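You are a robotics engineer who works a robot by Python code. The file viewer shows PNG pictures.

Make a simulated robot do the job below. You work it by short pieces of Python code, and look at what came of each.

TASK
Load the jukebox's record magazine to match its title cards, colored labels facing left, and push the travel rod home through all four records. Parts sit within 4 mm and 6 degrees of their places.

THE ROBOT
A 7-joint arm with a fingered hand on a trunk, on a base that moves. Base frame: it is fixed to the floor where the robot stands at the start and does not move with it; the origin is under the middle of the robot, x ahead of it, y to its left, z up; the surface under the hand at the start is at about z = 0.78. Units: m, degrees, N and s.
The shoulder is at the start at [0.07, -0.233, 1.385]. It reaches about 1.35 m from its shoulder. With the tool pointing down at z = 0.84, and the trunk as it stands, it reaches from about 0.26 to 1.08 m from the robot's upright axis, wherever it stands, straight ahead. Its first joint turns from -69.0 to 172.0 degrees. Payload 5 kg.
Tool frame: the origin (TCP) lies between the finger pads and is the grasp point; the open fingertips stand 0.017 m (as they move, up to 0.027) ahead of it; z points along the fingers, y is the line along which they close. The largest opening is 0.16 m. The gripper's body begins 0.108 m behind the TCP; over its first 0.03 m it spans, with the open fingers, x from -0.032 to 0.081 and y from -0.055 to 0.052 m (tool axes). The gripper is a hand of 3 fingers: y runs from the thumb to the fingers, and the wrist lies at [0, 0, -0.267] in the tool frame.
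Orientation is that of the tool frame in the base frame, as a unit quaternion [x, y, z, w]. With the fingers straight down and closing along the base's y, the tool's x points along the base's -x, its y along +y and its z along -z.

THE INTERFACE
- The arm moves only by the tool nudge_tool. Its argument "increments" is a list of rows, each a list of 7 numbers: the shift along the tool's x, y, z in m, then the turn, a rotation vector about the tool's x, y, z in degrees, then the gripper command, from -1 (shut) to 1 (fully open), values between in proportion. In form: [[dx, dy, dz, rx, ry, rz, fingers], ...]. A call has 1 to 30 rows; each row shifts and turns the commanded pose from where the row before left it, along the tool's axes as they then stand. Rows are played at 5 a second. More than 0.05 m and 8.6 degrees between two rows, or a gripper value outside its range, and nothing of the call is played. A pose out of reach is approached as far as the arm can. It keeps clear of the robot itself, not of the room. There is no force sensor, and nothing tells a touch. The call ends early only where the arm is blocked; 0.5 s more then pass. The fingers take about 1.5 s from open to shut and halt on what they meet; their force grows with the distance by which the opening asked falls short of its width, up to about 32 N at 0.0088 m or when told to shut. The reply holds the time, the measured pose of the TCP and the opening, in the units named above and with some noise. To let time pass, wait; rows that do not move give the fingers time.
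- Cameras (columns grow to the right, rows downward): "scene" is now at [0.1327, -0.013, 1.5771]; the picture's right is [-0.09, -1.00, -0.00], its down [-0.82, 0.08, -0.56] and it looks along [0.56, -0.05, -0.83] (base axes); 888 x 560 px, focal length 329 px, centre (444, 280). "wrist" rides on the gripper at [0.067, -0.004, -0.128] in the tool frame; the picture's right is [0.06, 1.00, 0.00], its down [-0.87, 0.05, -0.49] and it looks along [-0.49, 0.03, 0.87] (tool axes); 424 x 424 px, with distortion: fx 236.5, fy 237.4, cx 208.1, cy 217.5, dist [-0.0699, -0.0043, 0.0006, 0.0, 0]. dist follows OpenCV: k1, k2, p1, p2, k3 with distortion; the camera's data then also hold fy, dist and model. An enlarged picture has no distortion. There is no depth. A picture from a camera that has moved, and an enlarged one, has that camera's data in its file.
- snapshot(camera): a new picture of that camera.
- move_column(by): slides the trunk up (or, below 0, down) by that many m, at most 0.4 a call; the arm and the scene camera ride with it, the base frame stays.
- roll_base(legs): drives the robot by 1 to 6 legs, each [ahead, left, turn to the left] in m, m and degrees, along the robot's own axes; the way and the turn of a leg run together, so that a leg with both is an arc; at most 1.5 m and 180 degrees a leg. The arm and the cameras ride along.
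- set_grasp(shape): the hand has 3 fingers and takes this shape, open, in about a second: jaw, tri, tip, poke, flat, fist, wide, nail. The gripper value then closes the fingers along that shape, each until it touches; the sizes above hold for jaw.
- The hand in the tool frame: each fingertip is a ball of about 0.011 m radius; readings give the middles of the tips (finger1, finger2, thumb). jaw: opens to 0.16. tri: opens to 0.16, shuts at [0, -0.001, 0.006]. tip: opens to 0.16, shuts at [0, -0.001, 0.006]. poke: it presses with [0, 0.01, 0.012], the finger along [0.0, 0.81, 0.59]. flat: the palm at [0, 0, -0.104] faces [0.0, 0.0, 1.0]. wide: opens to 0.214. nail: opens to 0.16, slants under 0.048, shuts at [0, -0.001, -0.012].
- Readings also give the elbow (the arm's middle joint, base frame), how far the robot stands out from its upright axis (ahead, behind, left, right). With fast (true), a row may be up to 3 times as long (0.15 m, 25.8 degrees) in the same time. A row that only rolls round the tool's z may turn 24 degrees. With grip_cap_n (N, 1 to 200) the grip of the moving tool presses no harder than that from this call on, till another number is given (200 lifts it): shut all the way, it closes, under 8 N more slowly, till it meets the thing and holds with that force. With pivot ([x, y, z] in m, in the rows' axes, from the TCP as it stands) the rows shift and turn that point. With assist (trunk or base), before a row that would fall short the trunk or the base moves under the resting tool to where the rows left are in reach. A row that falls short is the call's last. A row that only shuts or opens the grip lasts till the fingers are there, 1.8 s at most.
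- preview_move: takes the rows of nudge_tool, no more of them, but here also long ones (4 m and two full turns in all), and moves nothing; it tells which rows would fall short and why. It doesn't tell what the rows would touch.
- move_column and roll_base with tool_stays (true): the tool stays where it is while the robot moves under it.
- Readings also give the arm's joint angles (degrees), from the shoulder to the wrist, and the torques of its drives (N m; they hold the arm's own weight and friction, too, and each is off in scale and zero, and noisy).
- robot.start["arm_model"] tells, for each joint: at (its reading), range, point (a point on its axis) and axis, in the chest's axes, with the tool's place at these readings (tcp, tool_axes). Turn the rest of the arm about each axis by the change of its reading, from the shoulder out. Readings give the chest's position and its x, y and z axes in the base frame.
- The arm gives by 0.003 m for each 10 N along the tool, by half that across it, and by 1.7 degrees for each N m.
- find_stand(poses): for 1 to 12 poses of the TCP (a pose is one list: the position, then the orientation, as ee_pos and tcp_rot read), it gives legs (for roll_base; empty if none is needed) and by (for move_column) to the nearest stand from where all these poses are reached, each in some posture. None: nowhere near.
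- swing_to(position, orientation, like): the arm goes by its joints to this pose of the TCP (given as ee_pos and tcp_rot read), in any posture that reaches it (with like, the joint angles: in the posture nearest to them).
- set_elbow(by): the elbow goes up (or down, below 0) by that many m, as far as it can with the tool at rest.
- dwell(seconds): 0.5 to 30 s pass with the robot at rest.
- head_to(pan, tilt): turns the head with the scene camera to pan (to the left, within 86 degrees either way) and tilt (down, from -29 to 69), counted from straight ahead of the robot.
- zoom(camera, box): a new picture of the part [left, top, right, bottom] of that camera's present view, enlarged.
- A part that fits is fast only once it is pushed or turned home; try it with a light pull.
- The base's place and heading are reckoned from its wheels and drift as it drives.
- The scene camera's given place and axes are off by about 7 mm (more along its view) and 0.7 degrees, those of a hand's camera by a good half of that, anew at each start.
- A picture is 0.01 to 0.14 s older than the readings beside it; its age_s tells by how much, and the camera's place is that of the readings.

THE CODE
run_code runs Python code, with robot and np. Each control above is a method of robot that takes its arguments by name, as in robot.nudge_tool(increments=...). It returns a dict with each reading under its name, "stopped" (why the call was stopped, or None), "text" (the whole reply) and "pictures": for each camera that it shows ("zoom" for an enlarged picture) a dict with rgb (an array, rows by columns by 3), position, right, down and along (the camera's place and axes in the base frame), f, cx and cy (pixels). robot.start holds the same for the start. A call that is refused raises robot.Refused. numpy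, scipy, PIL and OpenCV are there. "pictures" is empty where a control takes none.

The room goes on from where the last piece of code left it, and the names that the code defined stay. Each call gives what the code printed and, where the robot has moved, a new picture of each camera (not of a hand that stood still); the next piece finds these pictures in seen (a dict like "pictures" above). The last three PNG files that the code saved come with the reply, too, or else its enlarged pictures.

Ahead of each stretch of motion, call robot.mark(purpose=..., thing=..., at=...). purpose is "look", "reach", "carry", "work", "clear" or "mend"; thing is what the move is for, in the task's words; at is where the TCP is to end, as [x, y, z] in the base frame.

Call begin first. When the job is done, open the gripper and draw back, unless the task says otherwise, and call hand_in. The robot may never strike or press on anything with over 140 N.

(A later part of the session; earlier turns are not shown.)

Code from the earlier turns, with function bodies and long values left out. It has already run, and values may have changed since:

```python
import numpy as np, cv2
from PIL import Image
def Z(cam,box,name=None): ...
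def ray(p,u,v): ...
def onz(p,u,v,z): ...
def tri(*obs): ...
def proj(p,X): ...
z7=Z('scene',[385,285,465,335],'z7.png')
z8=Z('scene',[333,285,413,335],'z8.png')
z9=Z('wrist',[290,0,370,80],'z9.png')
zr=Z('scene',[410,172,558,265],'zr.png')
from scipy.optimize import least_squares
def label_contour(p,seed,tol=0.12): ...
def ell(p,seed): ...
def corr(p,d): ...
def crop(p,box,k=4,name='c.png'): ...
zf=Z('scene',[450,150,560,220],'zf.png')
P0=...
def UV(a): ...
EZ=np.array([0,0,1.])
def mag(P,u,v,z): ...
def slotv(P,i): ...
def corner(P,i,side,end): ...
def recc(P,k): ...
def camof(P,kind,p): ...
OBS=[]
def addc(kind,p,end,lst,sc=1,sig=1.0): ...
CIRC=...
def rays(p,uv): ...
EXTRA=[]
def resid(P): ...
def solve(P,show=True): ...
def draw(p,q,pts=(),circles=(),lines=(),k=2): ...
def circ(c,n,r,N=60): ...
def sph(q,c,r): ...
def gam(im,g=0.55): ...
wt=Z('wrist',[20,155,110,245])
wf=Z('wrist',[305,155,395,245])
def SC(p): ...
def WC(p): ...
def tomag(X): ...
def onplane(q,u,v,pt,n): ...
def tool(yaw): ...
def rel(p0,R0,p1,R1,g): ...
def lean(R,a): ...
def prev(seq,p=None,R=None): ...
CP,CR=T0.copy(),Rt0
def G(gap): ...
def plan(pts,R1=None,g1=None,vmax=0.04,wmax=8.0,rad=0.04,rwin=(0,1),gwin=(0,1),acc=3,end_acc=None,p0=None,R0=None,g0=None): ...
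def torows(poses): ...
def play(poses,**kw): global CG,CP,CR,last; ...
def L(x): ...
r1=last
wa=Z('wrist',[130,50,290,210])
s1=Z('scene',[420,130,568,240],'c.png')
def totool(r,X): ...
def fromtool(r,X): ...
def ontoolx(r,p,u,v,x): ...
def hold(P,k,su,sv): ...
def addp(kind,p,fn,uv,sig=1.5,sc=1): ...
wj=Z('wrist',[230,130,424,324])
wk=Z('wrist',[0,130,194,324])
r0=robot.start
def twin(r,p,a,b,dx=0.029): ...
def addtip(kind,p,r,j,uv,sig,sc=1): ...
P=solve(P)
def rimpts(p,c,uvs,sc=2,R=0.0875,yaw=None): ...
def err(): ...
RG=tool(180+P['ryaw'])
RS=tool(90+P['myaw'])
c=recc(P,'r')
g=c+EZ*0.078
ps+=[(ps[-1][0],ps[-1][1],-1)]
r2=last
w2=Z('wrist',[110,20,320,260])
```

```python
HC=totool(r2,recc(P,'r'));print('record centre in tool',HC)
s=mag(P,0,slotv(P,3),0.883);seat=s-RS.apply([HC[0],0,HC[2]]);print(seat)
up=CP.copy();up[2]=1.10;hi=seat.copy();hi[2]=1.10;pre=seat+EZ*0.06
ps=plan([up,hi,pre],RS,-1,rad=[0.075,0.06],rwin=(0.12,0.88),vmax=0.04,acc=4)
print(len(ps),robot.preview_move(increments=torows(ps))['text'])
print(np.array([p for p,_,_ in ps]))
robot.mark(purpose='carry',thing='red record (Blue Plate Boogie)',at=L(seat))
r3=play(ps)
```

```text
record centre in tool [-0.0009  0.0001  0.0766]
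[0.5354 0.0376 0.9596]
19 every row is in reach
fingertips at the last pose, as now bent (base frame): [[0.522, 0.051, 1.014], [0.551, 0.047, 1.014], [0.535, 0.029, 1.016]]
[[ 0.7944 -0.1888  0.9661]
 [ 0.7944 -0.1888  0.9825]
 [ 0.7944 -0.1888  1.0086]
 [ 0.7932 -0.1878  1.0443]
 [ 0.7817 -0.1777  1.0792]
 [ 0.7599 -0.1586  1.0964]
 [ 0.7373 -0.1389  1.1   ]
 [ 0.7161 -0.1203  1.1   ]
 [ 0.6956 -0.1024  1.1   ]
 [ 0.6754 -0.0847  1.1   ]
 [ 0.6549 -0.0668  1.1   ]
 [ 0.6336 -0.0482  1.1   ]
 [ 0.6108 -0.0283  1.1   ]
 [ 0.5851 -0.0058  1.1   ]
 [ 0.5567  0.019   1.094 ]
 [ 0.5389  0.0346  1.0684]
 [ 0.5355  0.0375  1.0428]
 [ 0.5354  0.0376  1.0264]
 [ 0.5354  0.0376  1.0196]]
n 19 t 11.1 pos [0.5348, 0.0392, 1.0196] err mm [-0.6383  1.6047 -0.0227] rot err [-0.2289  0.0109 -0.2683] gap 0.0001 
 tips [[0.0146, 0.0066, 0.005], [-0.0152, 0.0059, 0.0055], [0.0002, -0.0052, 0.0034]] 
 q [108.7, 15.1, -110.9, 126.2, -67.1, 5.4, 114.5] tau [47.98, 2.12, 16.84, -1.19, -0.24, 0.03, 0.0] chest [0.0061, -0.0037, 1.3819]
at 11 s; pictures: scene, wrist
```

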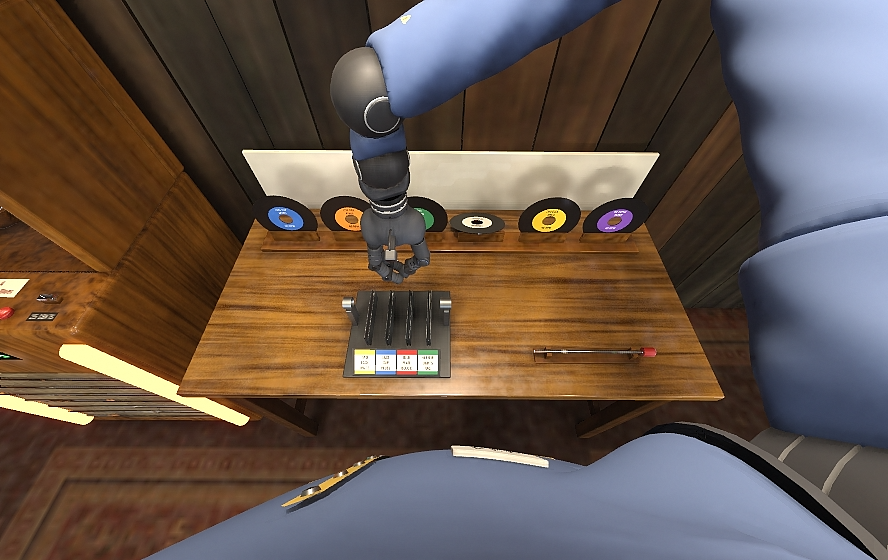

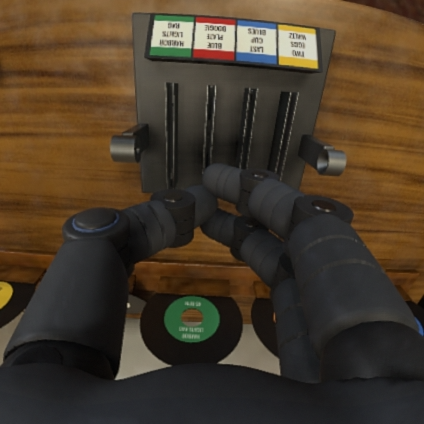

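```python
W3=seen['wrist'];S3=seen['scene']
s3=Z('scene',[405,178,553,271],'c.png')
s3h=Z('scene',[320,215,468,308],'d.png')
w3=Z('wrist',[40,230,220,410]);Image.fromarray(gam(cv2.resize(w3['rgb'],None,fx=2,fy=2,interpolation=cv2.INTER_CUBIC))).save('a.png')
print(r3['text'])
```

```text
clock: 11.1
ee_pos: [0.5348, 0.0392, 1.0196]
tcp_rot: [0.05, 0.999, -0.002, 0.0]
finger_gap: 0.0001
shape: jaw
fingertips: [[0.0146, 0.0066, 0.005], [-0.0152, 0.0059, 0.0055], [0.0002, -0.0052, 0.0034]]
joint angles: [108.7, 15.1, -110.9, 126.2, -67.1, 5.4, 114.5]
joint torques: [47.98, 2.12, 16.84, -1.19, -0.24, 0.03, 0.0]
elbow: [0.5949, -0.3456, 1.5451]
joints allow a turn about the tool's z of: [60.0, -290.0]
trunk travel left (down, up): [-0.775, 0.165]
robot x, y, heading: [-0.0028, 0.0043, -0.1]
stands out: [0.688, 0.28, 0.28, 0.441]
chest position: [0.0061, -0.0037, 1.3819]
chest axes: [[1.0, 0.0002, -0.0045], [-0.0001, 1.0, 0.0021], [0.0045, -0.0021, 1.0]]
head pan, tilt: [-5.1, 55.5]
at 11 s; pictures: c.png, d.png, a.png
```

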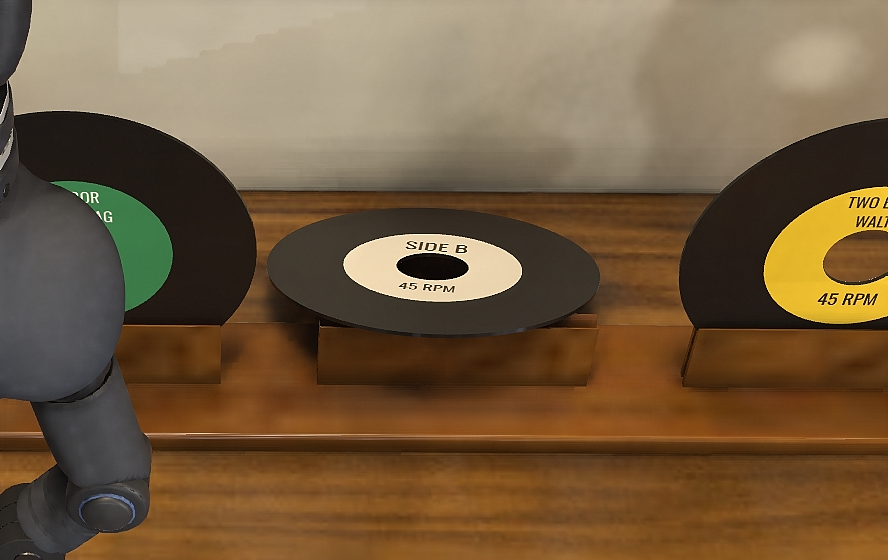

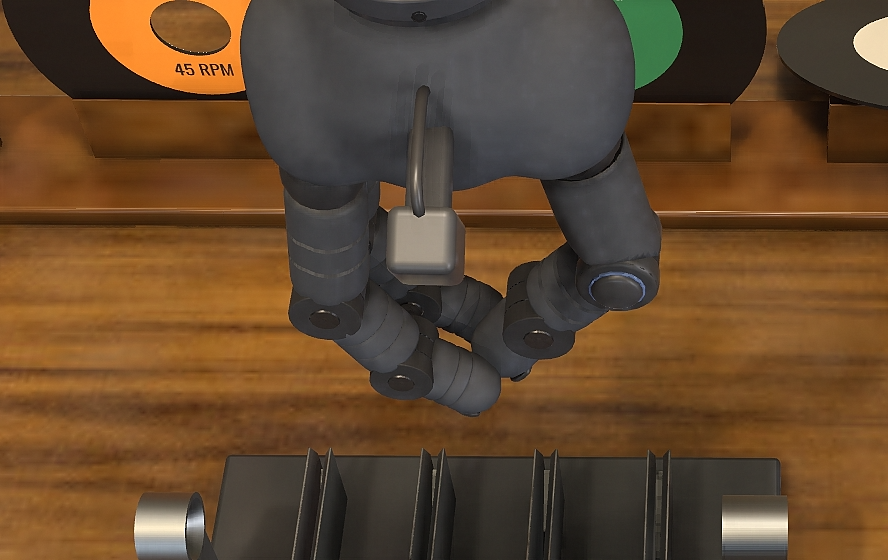

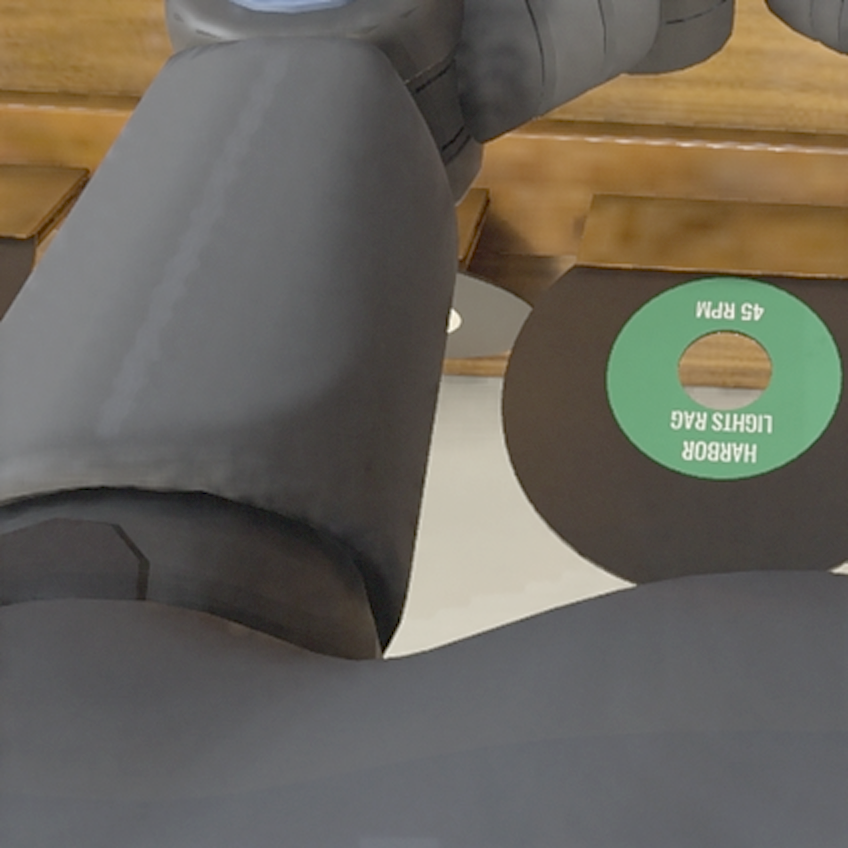

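```python
w3a=Z('wrist',[150,65,270,185]);w3b=Z('wrist',[225,70,345,190]);w3c=Z('wrist',[95,105,175,185]);w3d=Z('wrist',[285,115,365,195]);w3e=Z('wrist',[135,270,255,390]);w3f=Z('wrist',[125,0,345,220])
def up2(p,g=0.6): return gam(cv2.resize(p['rgb'],None,fx=2,fy=2,interpolation=cv2.INTER_CUBIC),g)
Image.fromarray(np.hstack([up2(w3a),up2(w3b)])).save('a.png')
Image.fromarray(np.hstack([up2(w3c),up2(w3d)])).save('b.png')
s3m=Z('scene',[325,280,473,373],'c.png')
for p in (w3a,w3b): print(np.array([proj(WC(p),corner(P,i,s,-1))[0]*2 for i in (4,3,2,1) for s in (-1,1)]).round())
```

```text
[[ 116.  129.]
 [ 172.  133.]
 [ 411.  150.]
 [ 466.  154.]
 [ 703.  172.]
 [ 757.  176.]
 [ 991.  193.]
 [1046.  197.]]
[[-397.  115.]
 [-343.  119.]
 [-110.  136.]
 [ -56.  140.]
 [ 174.  157.]
 [ 227.  161.]
 [ 455.  178.]
 [ 508.  182.]]
at 11 s; pictures: a.png, b.png, c.png
```

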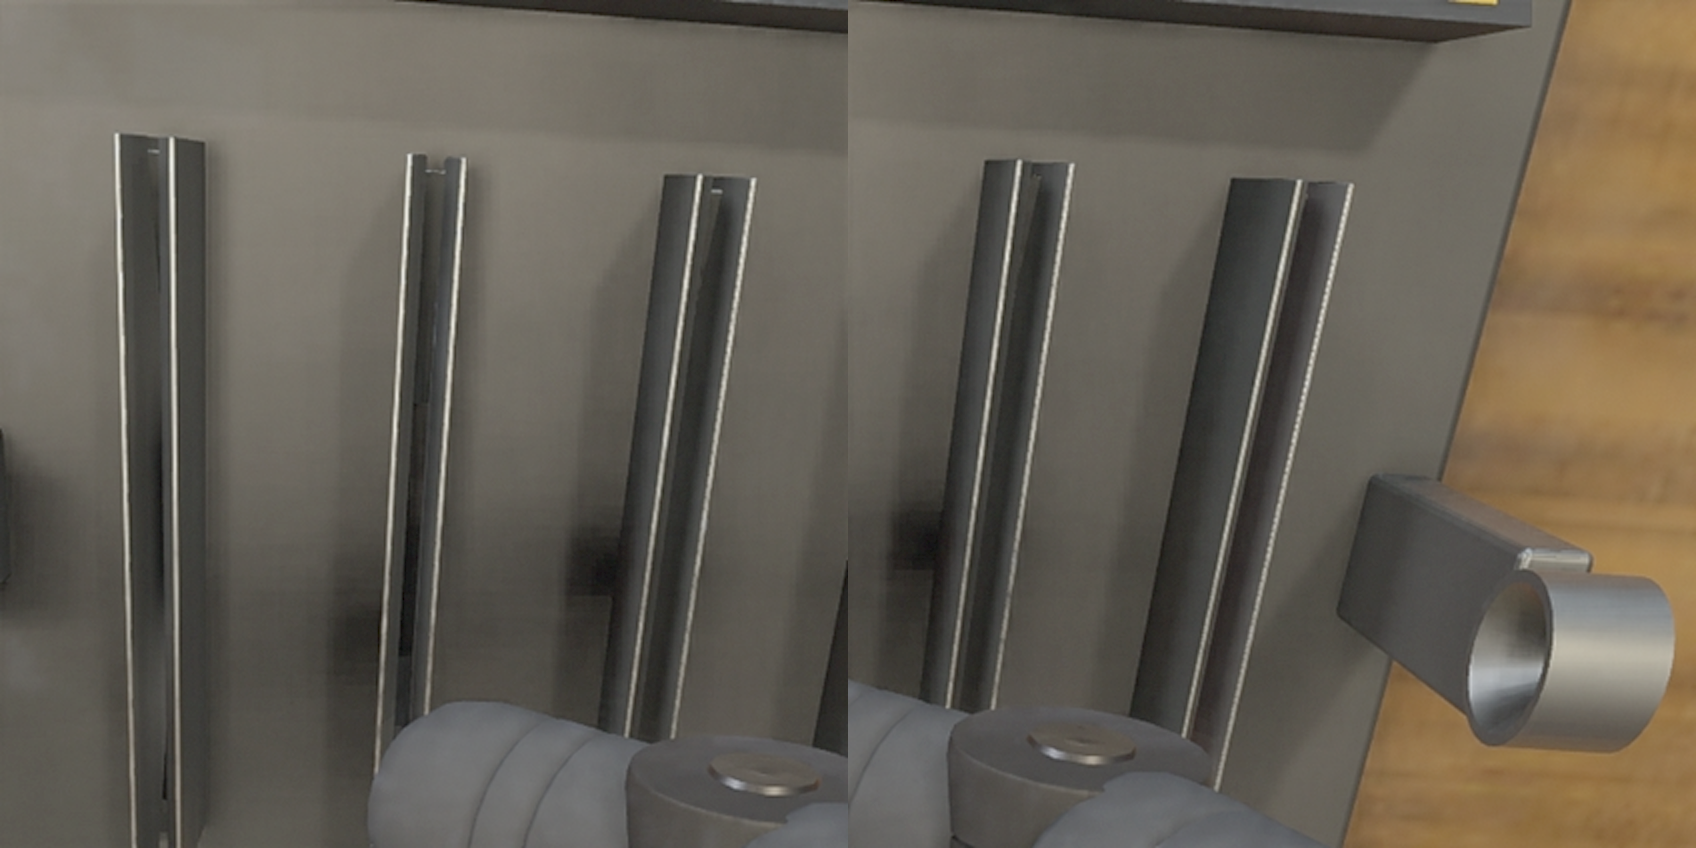

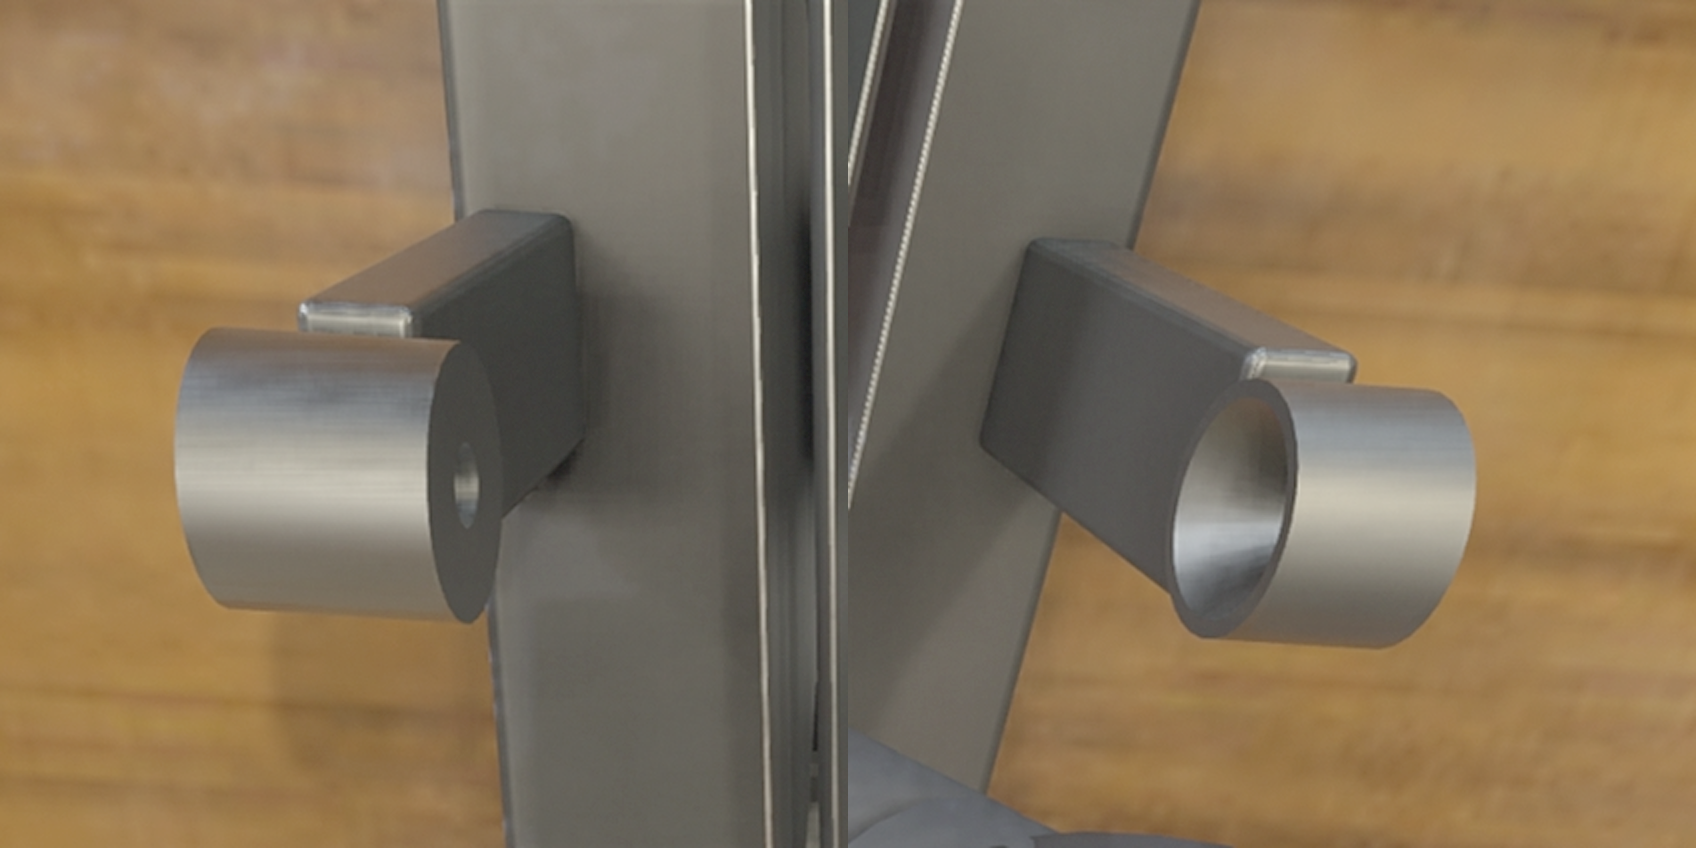

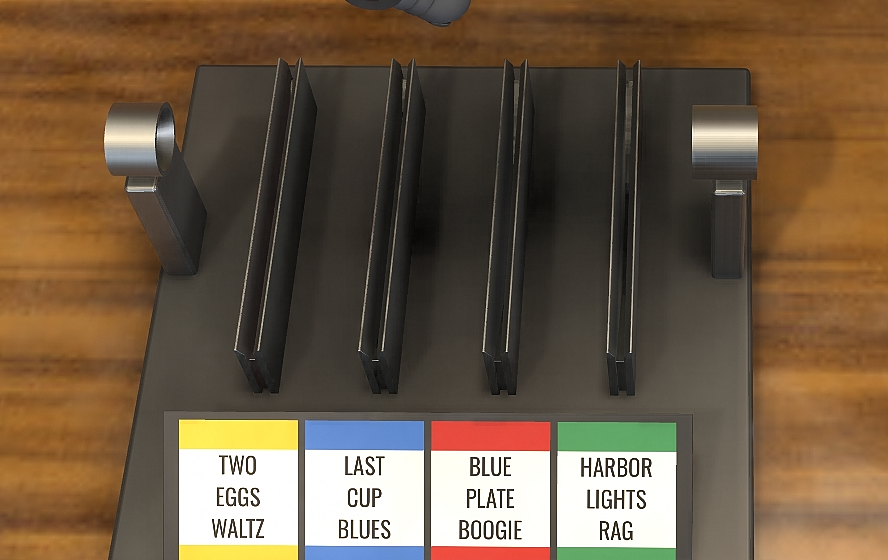

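```python
for (i,s),uv in {(4,-1):(118,134),(4,1):(171,138),(3,-1):(410,154),(3,1):(463,158),(2,-1):(700,175),(2,1):(754,179)}.items():
    addp('w',w3a,lambda P,i=i,s=s:corner(P,i,s,-1),uv,1.5,2)
for (i,s),uv in {(1,-1):(1300-848,180),(1,1):(1352-848,184)}.items():
    addp('w',w3b,lambda P,i=i,s=s:corner(P,i,s,-1),uv,1.5,2)
for (i,s,e),uv in {(1,1,1):(279,57),(1,-1,1):(301,57),(4,1,1):(618,59),(4,-1,1):(639,59),(1,1,-1):(233,350),(1,-1,-1):(256,350),(4,1,-1):(607,353),(4,-1,-1):(630,353)}.items():
    addp('s',s3m,lambda P,i=i,s=s,e=e:corner(P,i,s,e),uv,1.5)
new=dict(az=0.882,au=0.0,vRi=-0.104,vRo=-0.13,vLi=0.108,ar=0.0145);P.update(new);P0.update(new)
def axis(P,v): return mag(P,P['au'],v,P['az'])
addp('w',w3c,lambda P:axis(P,P['vRi']),(467,485),1.5,2)
addp('w',w3d,lambda P:axis(P,P['vLi']),(1232-848,513),2.5,2)
addp('w',z9,lambda P:axis(P,P['vRo']),(165,208),1.5)
def raydist(q,uv,a,n):
    o,d=ray(q,*uv);m=np.cross(d,n);return abs((a-o)@m)/np.linalg.norm(m)
RINGSIL=[('s',z7,(666,147)),('s',z7,(666,283)),('s',z8,(165,143)),('s',z8,(160,278)),('s',s3m,(725,105)),('s',s3m,(725,180)),('s',s3m,(140,102)),('s',s3m,(140,177)),
 ('w',w3c,(330/2,334/2)),('w',w3c,(350/2,615/2)),('w',w3d,((1380-848)/2,385/2)),('w',w3d,((1300-848)/2,643/2)),('w',z9,(240,146)),('w',z9,(205,285))]
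EXTRA.append(lambda P,C:[(raydist(C(k,p),uv,axis(P,0),UV(P['myaw'])[1])-P['ar'])/0.0004 for k,p,uv in RINGSIL])
Image.fromarray(w3e['rgb']).save('a.png')
pg=proj(WC(w3e),recc(P,'g')+EZ*0+UV(P['ryaw'])[1]*0.035)[0].astype(int);print(pg)
CIRC.append(('w',w3e,'g',ell(w3e,tuple(pg))[0]))
P=solve(P)
U,V=UV(P['myaw'])
# fallen record
cl=label_contour(s3,(365,265));print(cv2.fitEllipse(cl.astype(np.float32)))
rim=np.array([(267,270),(290,238),(350,215),(430,208),(510,215),(575,242),(600,278),(580,307),(520,328),(440,334),(360,327),(295,304)],float)
def fitdisc(obs,c0,n0,show=True):
    def res(x):
        c=x[:3];n=np.array([x[3],x[4],1.]);n=n0[1]@n;n/=np.linalg.norm(n);r=[]
        for q,uv,R,sig in obs:
            d=rays(q,uv);t=((c-q['position'])@n)/(d@n);X=q['position']+d*t[:,None];r+=list((np.linalg.norm(X-c,axis=1)-R)/sig)
        return r
    s=least_squares(res,np.r_[c0,n0[0]],x_scale='jac');n=n0[1]@np.array([s.x[3],s.x[4],1.]);n/=np.linalg.norm(n)
    if show: print('rms',np.sqrt(np.mean(s.fun**2)),'sd',np.sqrt(np.diag(np.linalg.pinv(s.jac.T@s.jac))))
    return s.x[:3],n
cR,nR=fitdisc([(SC(s3),cl[::12],P['rl'],0.0005),(SC(s3),rim,0.0875,0.001)],recc(P,'r')+U*0.05-EZ*0.07,((0.3,0),np.eye(3)))
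print(cR,nR,tomag(cR),nR@U,nR@V,np.degrees(np.arccos(nR[2])))
C_=circ(cR,nR,0.0875,361);print('lowest',tomag(C_[C_[:,2].argmin()]),'highest',tomag(C_[C_[:,2].argmax()]),'holder',tomag(hold(P,'r',1,1)),tomag(hold(P,'r',1,-1)))
```

```text
[273 162]
rms 0.4875083635421783
mx 0.5388(0.0005), my 0.0619(0.0004), myaw -5.4070(0.0608), mz 0.8372(0.0017), pitch 0.0500(0.0001), L 0.1394(0.0002), w 0.0094(0.0001), ryaw -5.4128(0.0755), rx 0.7955(0.0006), ry -0.1881(0.0004), rz 0.8833(0.0017), rl 0.0466(0.0001), rv_b 0.5702(0.0008), rv_g 0.1900(0.0003), rv_y -0.1902(0.0004), plz 0.7919(0.0019), plu 0.0936(0.0005), plv 0.1296(0.0004), s0 1.7089(1.4090), w0 -0.3208(0.5440), s1 -3.8326(1.8863), w1 3.5948(0.8450), s2 0.1708(1.6497), w2 -1.9786(1.5173), s3 -0.3556(0.1193), w3 0.3039(0.0809), s4 0.3239(0.0911), w4 -0.0906(0.0908), s5 -0.1532(0.0521), w5 -0.3197(0.0440), hu 0.0016(0.0008), hw 0.0048(0.0004), hl 0.0698(0.0004), hz 0.8345(0.0020), rR 0.0875(0.1000), tz 0.0010(0.0015), ty -0.0001(0.0005), az 0.8854(0.0017), au 0.0003(0.0002), vRi -0.1035(0.0004), vRo -0.1300(0.0005), vLi 0.1082(0.0007), ar 0.0149(0.0001)
((432.2347106933594, 267.2669372558594), (66.56385040283203, 178.31463623046875), 92.63902282714844)
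rms 1.1914144041677581 sd [0.0024 0.0006 0.0025 0.0023 0.002 ]
[ 0.8538 -0.1849  0.8153] [ 0.4095 -0.0353  0.9116] [ 0.3369 -0.216   0.8153] 0.4109574284863855 0.003419490758557634 24.26588725485591
lowest [ 0.4166 -0.2149  0.7793] highest [ 0.2571 -0.2172  0.8512] holder [ 0.2855 -0.1549  0.8345] [ 0.2855 -0.2945  0.8345]
at 11 s; pictures: a.png
```

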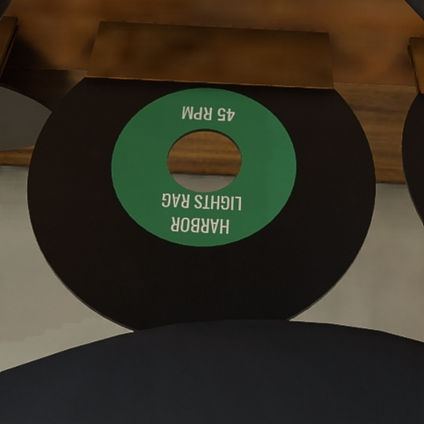

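```python
RG=tool(180+P['ryaw']);RS=tool(90+P['myaw'])
c=recc(P,'g');g=c+EZ*0.060
hi=g.copy();hi[2]=1.03
ps=plan([hi,g-np.array([0.0009,0,0.0004])],RG,G(0.03),rad=0.05,rwin=(0,0.72),gwin=(0,0.4),acc=3,end_acc=4)
print(len(ps),robot.preview_move(increments=torows(ps))['text'])
print(np.array([np.r_[p,np.degrees((R*RG.inv()).magnitude())] for p,R,_ in ps]))
robot.mark(purpose='reach',thing='green record (Harbor Lights Rag)',at=L(g))
r4=play(ps,grip_cap_n=5)
W4=r4['pictures']['wrist']
w4=Z('wrist',[110,20,320,260])
Image.fromarray(gam(draw(w4,WC(w4),lines=[circ(recc(P,'g'),UV(P['ryaw'])[0],0.0875)],k=2))).save('a.png')
```

```text
17 every row is in reach
fingertips at the last pose, as now bent (base frame): [[0.806, -0.012, 0.939], [0.809, 0.018, 0.939], [0.818, 0.002, 0.941]]
[[ 0.5444  0.0364  1.02   88.2574]
 [ 0.562   0.0341  1.0206 83.7882]
 [ 0.5841  0.0312  1.0214 76.6901]
 [ 0.605   0.0285  1.0222 68.8034]
 [ 0.6239  0.026   1.0229 60.9166]
 [ 0.6418  0.0236  1.0236 53.0298]
 [ 0.6593  0.0213  1.0242 45.143 ]
 [ 0.6767  0.0191  1.0249 37.2563]
 [ 0.6946  0.0167  1.0256 29.3695]
 [ 0.7135  0.0142  1.0263 21.4827]
 [ 0.7342  0.0115  1.027  13.5959]
 [ 0.759   0.0083  1.028   5.7091]
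 [ 0.7933  0.0037  1.0226  0.    ]
 [ 0.8121  0.0012  0.9931  0.    ]
 [ 0.8128  0.0011  0.9665  0.    ]
 [ 0.8126  0.0011  0.9498  0.    ]
 [ 0.8126  0.0011  0.9429  0.    ]]
n 17 t 14.9 pos [0.8121, 0.0016, 0.9449] err mm [-0.4741  0.4922  2.0462] rot err [ 0.0771 -0.0848 -0.2635] gap 0.0307 
 tips [[0.016, 0.025, 0.006], [-0.0148, 0.0263, 0.0061], [0.0004, -0.0278, 0.0041]] 
 q [105.4, 12.1, -125.2, 89.9, -58.1, 14.8, -7.0] tau [62.86, 0.36, 16.78, -4.45, -0.02, 0.03, -0.11] chest [0.0085, -0.0036, 1.386]
Traceback (most recent call last):
  File "code23", line 10, in <module>
    W4=r4['pictures']['wrist']
       ~~~~~~~~~~~~~~^^^^^^^^^
KeyError: 'wrist'
at 15 s; pictures: scene, wrist
```

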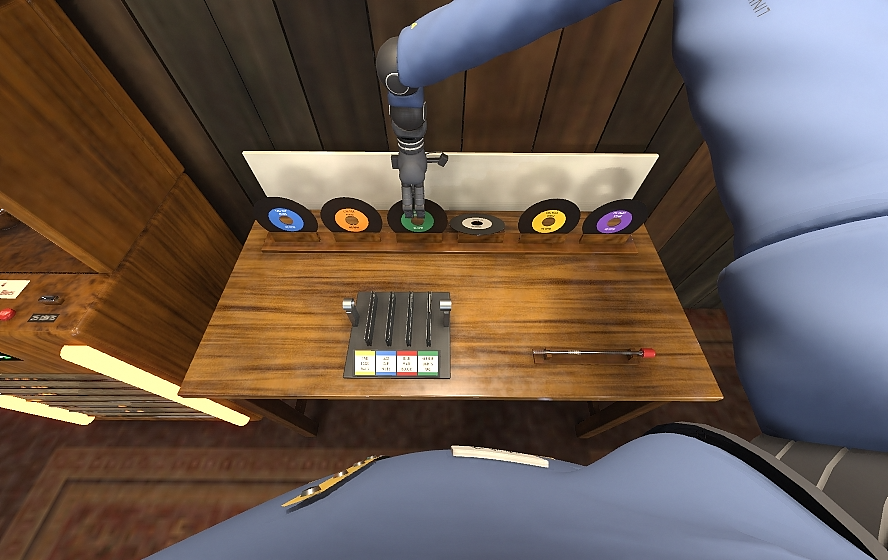

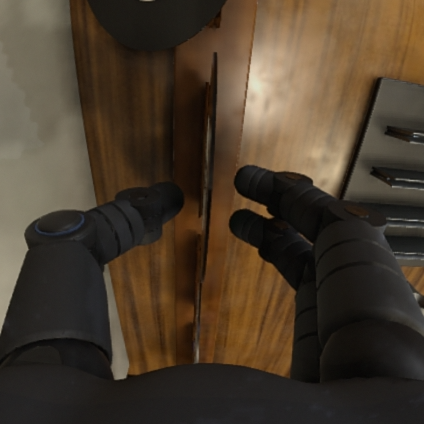

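```python
W4=seen['wrist']
w4=Z('wrist',[110,20,320,260]);w4b=Z('wrist',[172,150,243,221]);w4c=Z('wrist',[80,0,240,160])
Image.fromarray(np.hstack([gam(draw(w4,WC(w4),lines=[circ(recc(P,'g'),UV(P['ryaw'])[0],0.0875)],k=2)),up2(w4b,0.5)])).save('a.png')
Image.fromarray(gam(draw(w4c,WC(w4c),lines=[circ(cR,nR,0.0875),circ(cR,nR,P['rl'])],k=2))).save('b.png')
def avg(n=8):
    rs=[robot.snapshot(camera='wrist') for _ in range(n)]
    return rs
rs=avg(4);print(rs[0].keys());print([ (r['ee_pos'],r['clock']) for r in rs]);print(np.array([r['fingertips'] for r in rs]).reshape(4,-1))
```

```text
dict_keys(['stopped', 'text', 'taken', 'pictures'])
Traceback (most recent call last):
  File "code24", line 9, in <module>
    rs=avg(4);print(rs[0].keys());print([ (r['ee_pos'],r['clock']) for r in rs]);print(np.array([r['fingertips'] for r in rs]).reshape(4,-1))
                                           ~^^^^^^^^^^
KeyError: 'ee_pos'
at 15 s; pictures: a.png, b.png
```

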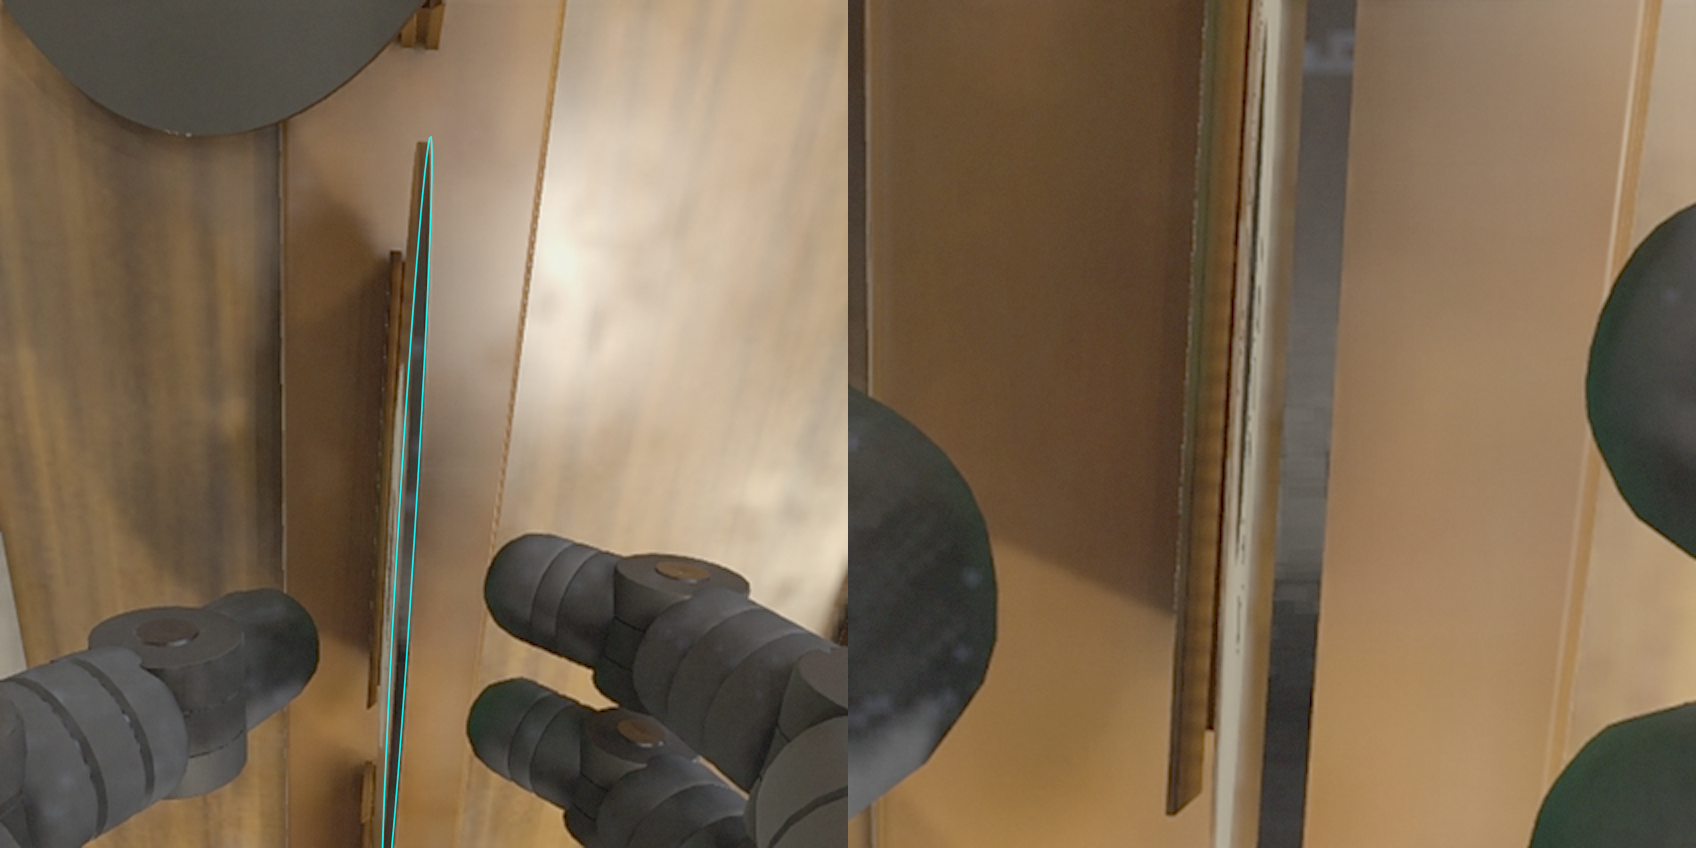

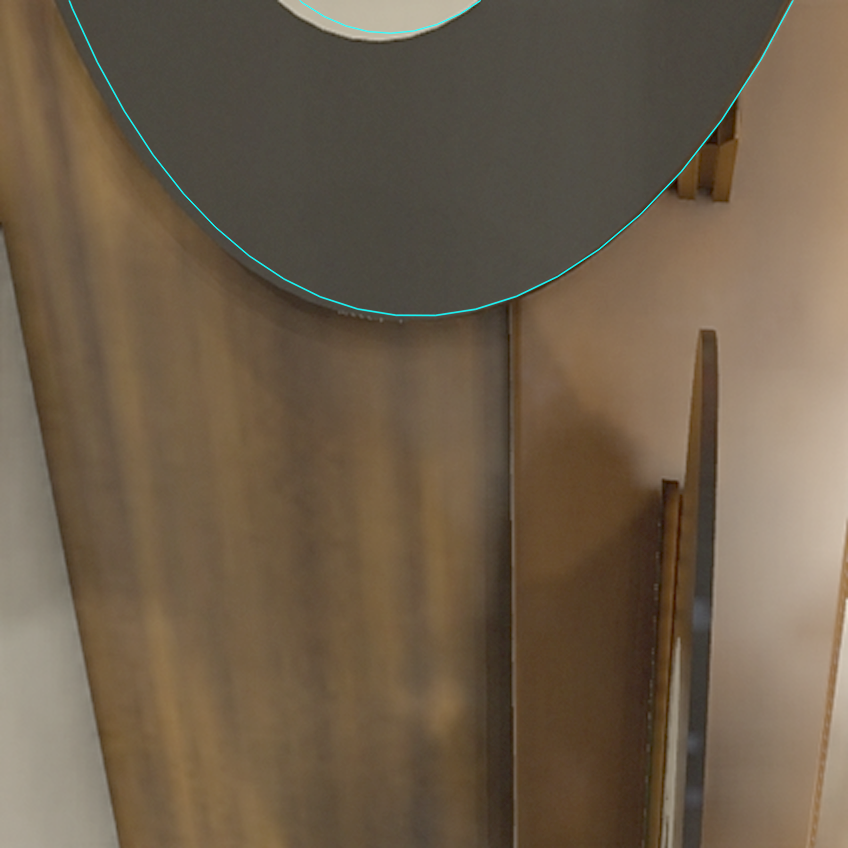

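```python
GL=G(0.0005)
r5=play([(CP,CR,GL)],grip_cap_n=5)
w5=Z('wrist',[110,20,320,260]);w5b=Z('wrist',[172,150,243,221])
Image.fromarray(np.hstack([up2(w5),up2(w5b,0.5)])).save('a.png')
```

```text
n 1 t 16.6 pos [0.8122, 0.002, 0.9451] err mm [-0.3741  0.8922  2.2462] rot err [ 0.1543 -0.1696 -0.2635] gap 0.0001 
 tips [[0.0152, 0.0087, 0.0071], [-0.0143, 0.0097, 0.0067], [-0.0002, -0.0118, 0.0052]] 
 q [105.4, 12.1, -125.2, 90.0, -58.1, 14.7, -7.0] tau [60.47, 2.4, 17.85, -4.55, -0.29, -0.08, 0.01] chest [0.0082, -0.0035, 1.3859]
at 17 s; pictures: scene, wrist, a.png
```

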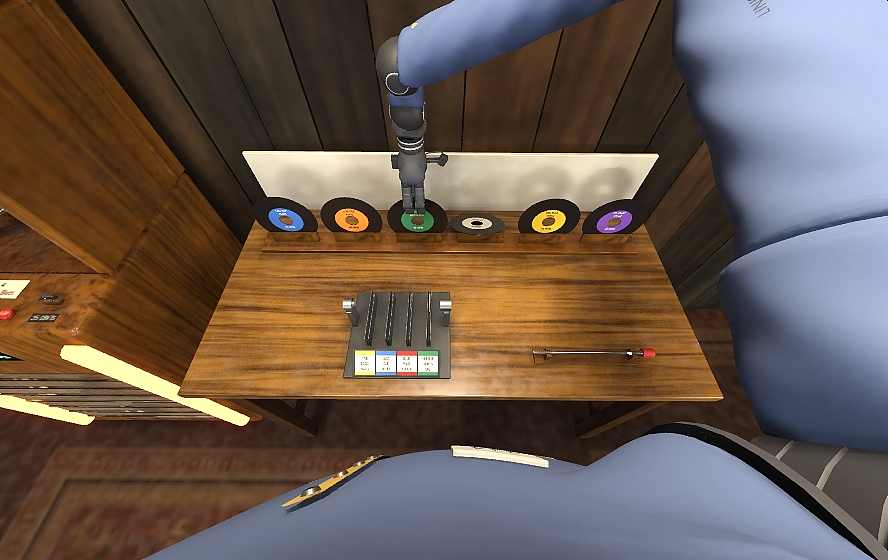

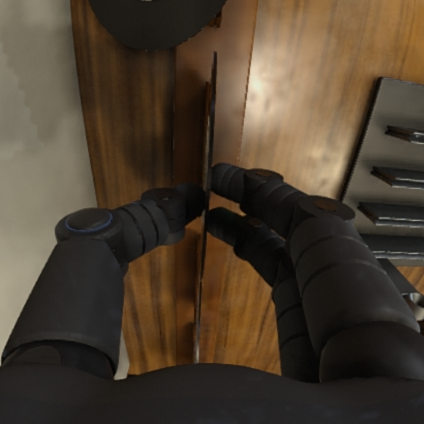

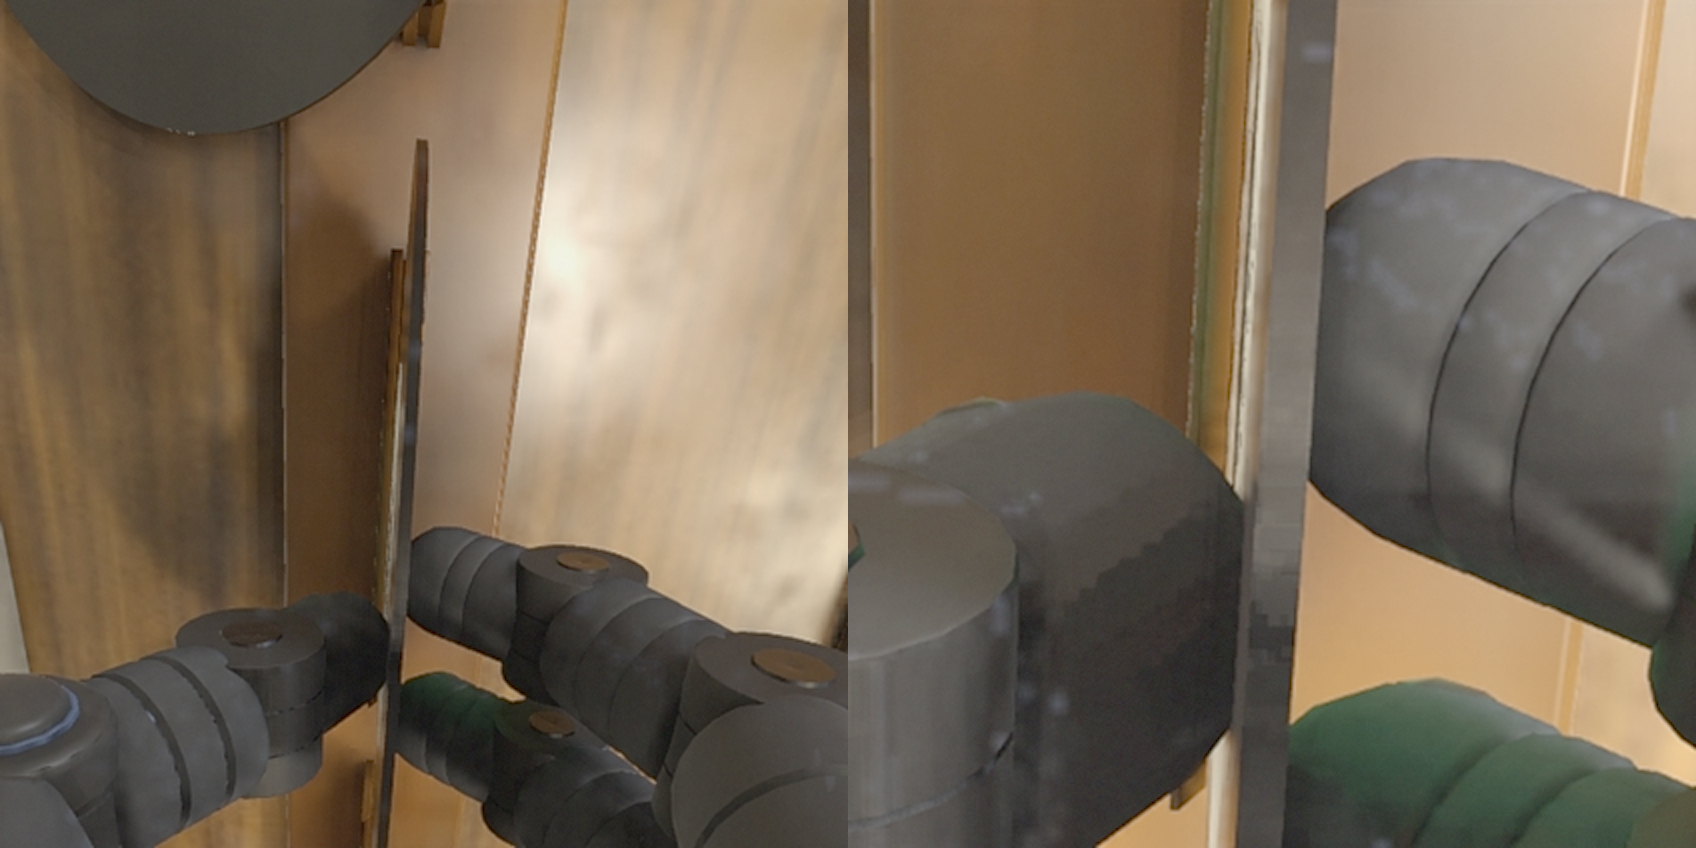

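```python
s5=Z('scene',[345,172,493,265])
robot.mark(purpose='carry',thing='green record (Harbor Lights Rag)',at=L(mag(P,0,slotv(P,4),0.947)))
r6=play(plan([CP+EZ*0.025],vmax=0.008,acc=1.5))
w6=Z('wrist',[110,20,320,260]);w6b=Z('wrist',[172,150,243,221]);s6=Z('scene',[345,172,493,265])
Image.fromarray(np.hstack([up2(w6),up2(w6b,0.5)])).save('a.png')
Image.fromarray(np.hstack([s5['rgb'][:,200:680],s6['rgb'][:,200:680]])).save('b.png')
```

```text
n 5 t 18.0 pos [0.813, 0.0019, 0.9696] err mm [0.4259 0.7922 1.7462] rot err [ 0.1543 -0.1696 -0.2635] gap 0.0001 
 tips [[0.0156, 0.0078, 0.007], [-0.0146, 0.0079, 0.0074], [-0.0002, -0.0118, 0.0052]] 
 q [107.0, 12.6, -124.3, 90.6, -59.3, 15.9, -7.0] tau [61.95, 1.99, 17.74, -5.3, -0.22, 0.04, -0.05] chest [0.0083, -0.0036, 1.386]
at 18 s; pictures: scene, wrist, a.png, b.png
```

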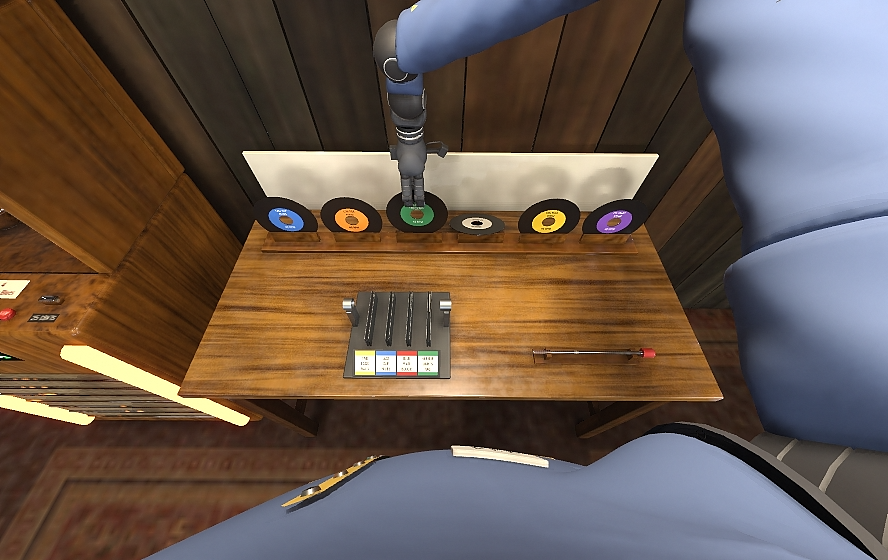

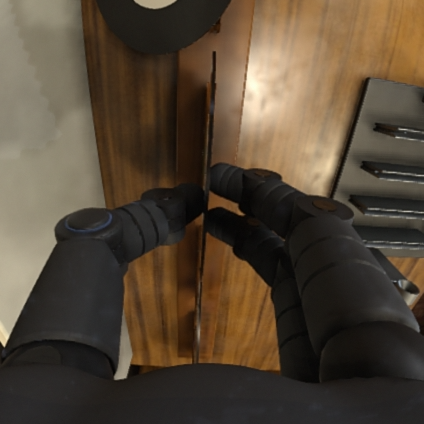

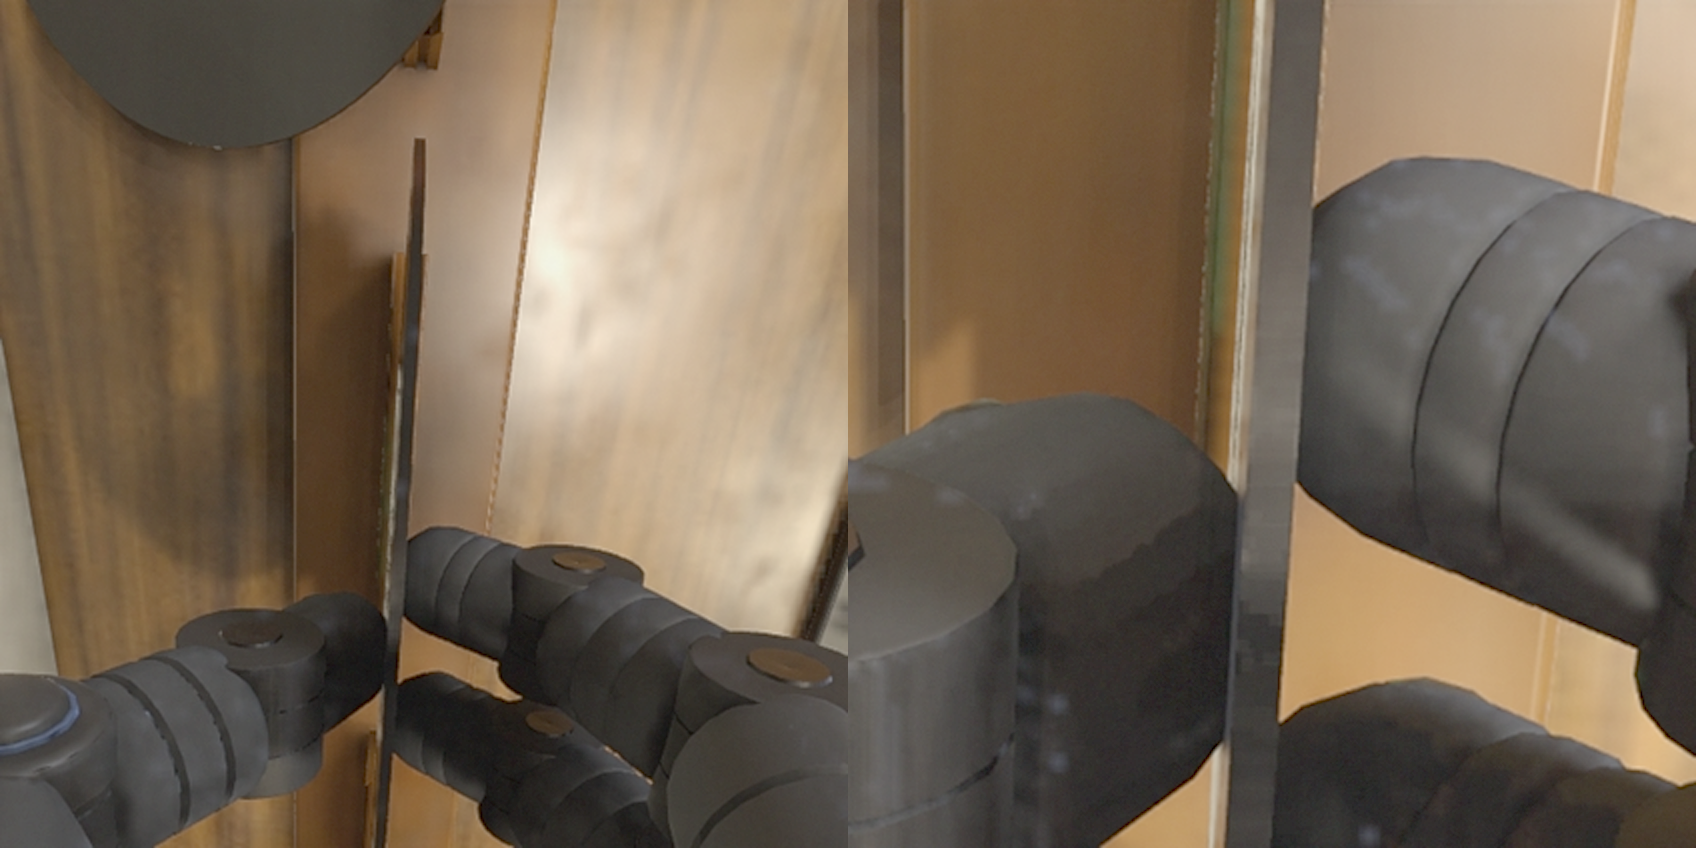

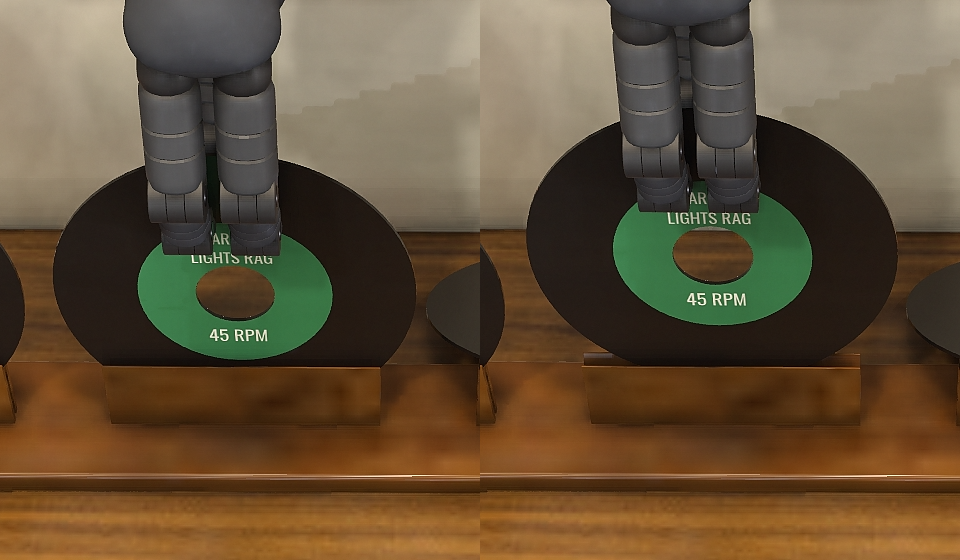

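```python
r=robot.dwell(seconds=2);print(r['fingertips'],r['finger_gap'],r['ee_pos'],r['clock'])
w7=Z('wrist',[110,20,320,260]);w7b=Z('wrist',[172,150,243,221])
Image.fromarray(np.hstack([up2(w7),up2(w7b,0.5)])).save('a.png')
```

```text
[[0.0156, 0.0078, 0.007], [-0.0146, 0.0079, 0.0074], [-0.0002, -0.0118, 0.0052]] 0.0001 [0.813, 0.0019, 0.9697] 20.0
at 20 s; pictures: scene, wrist, a.png
```

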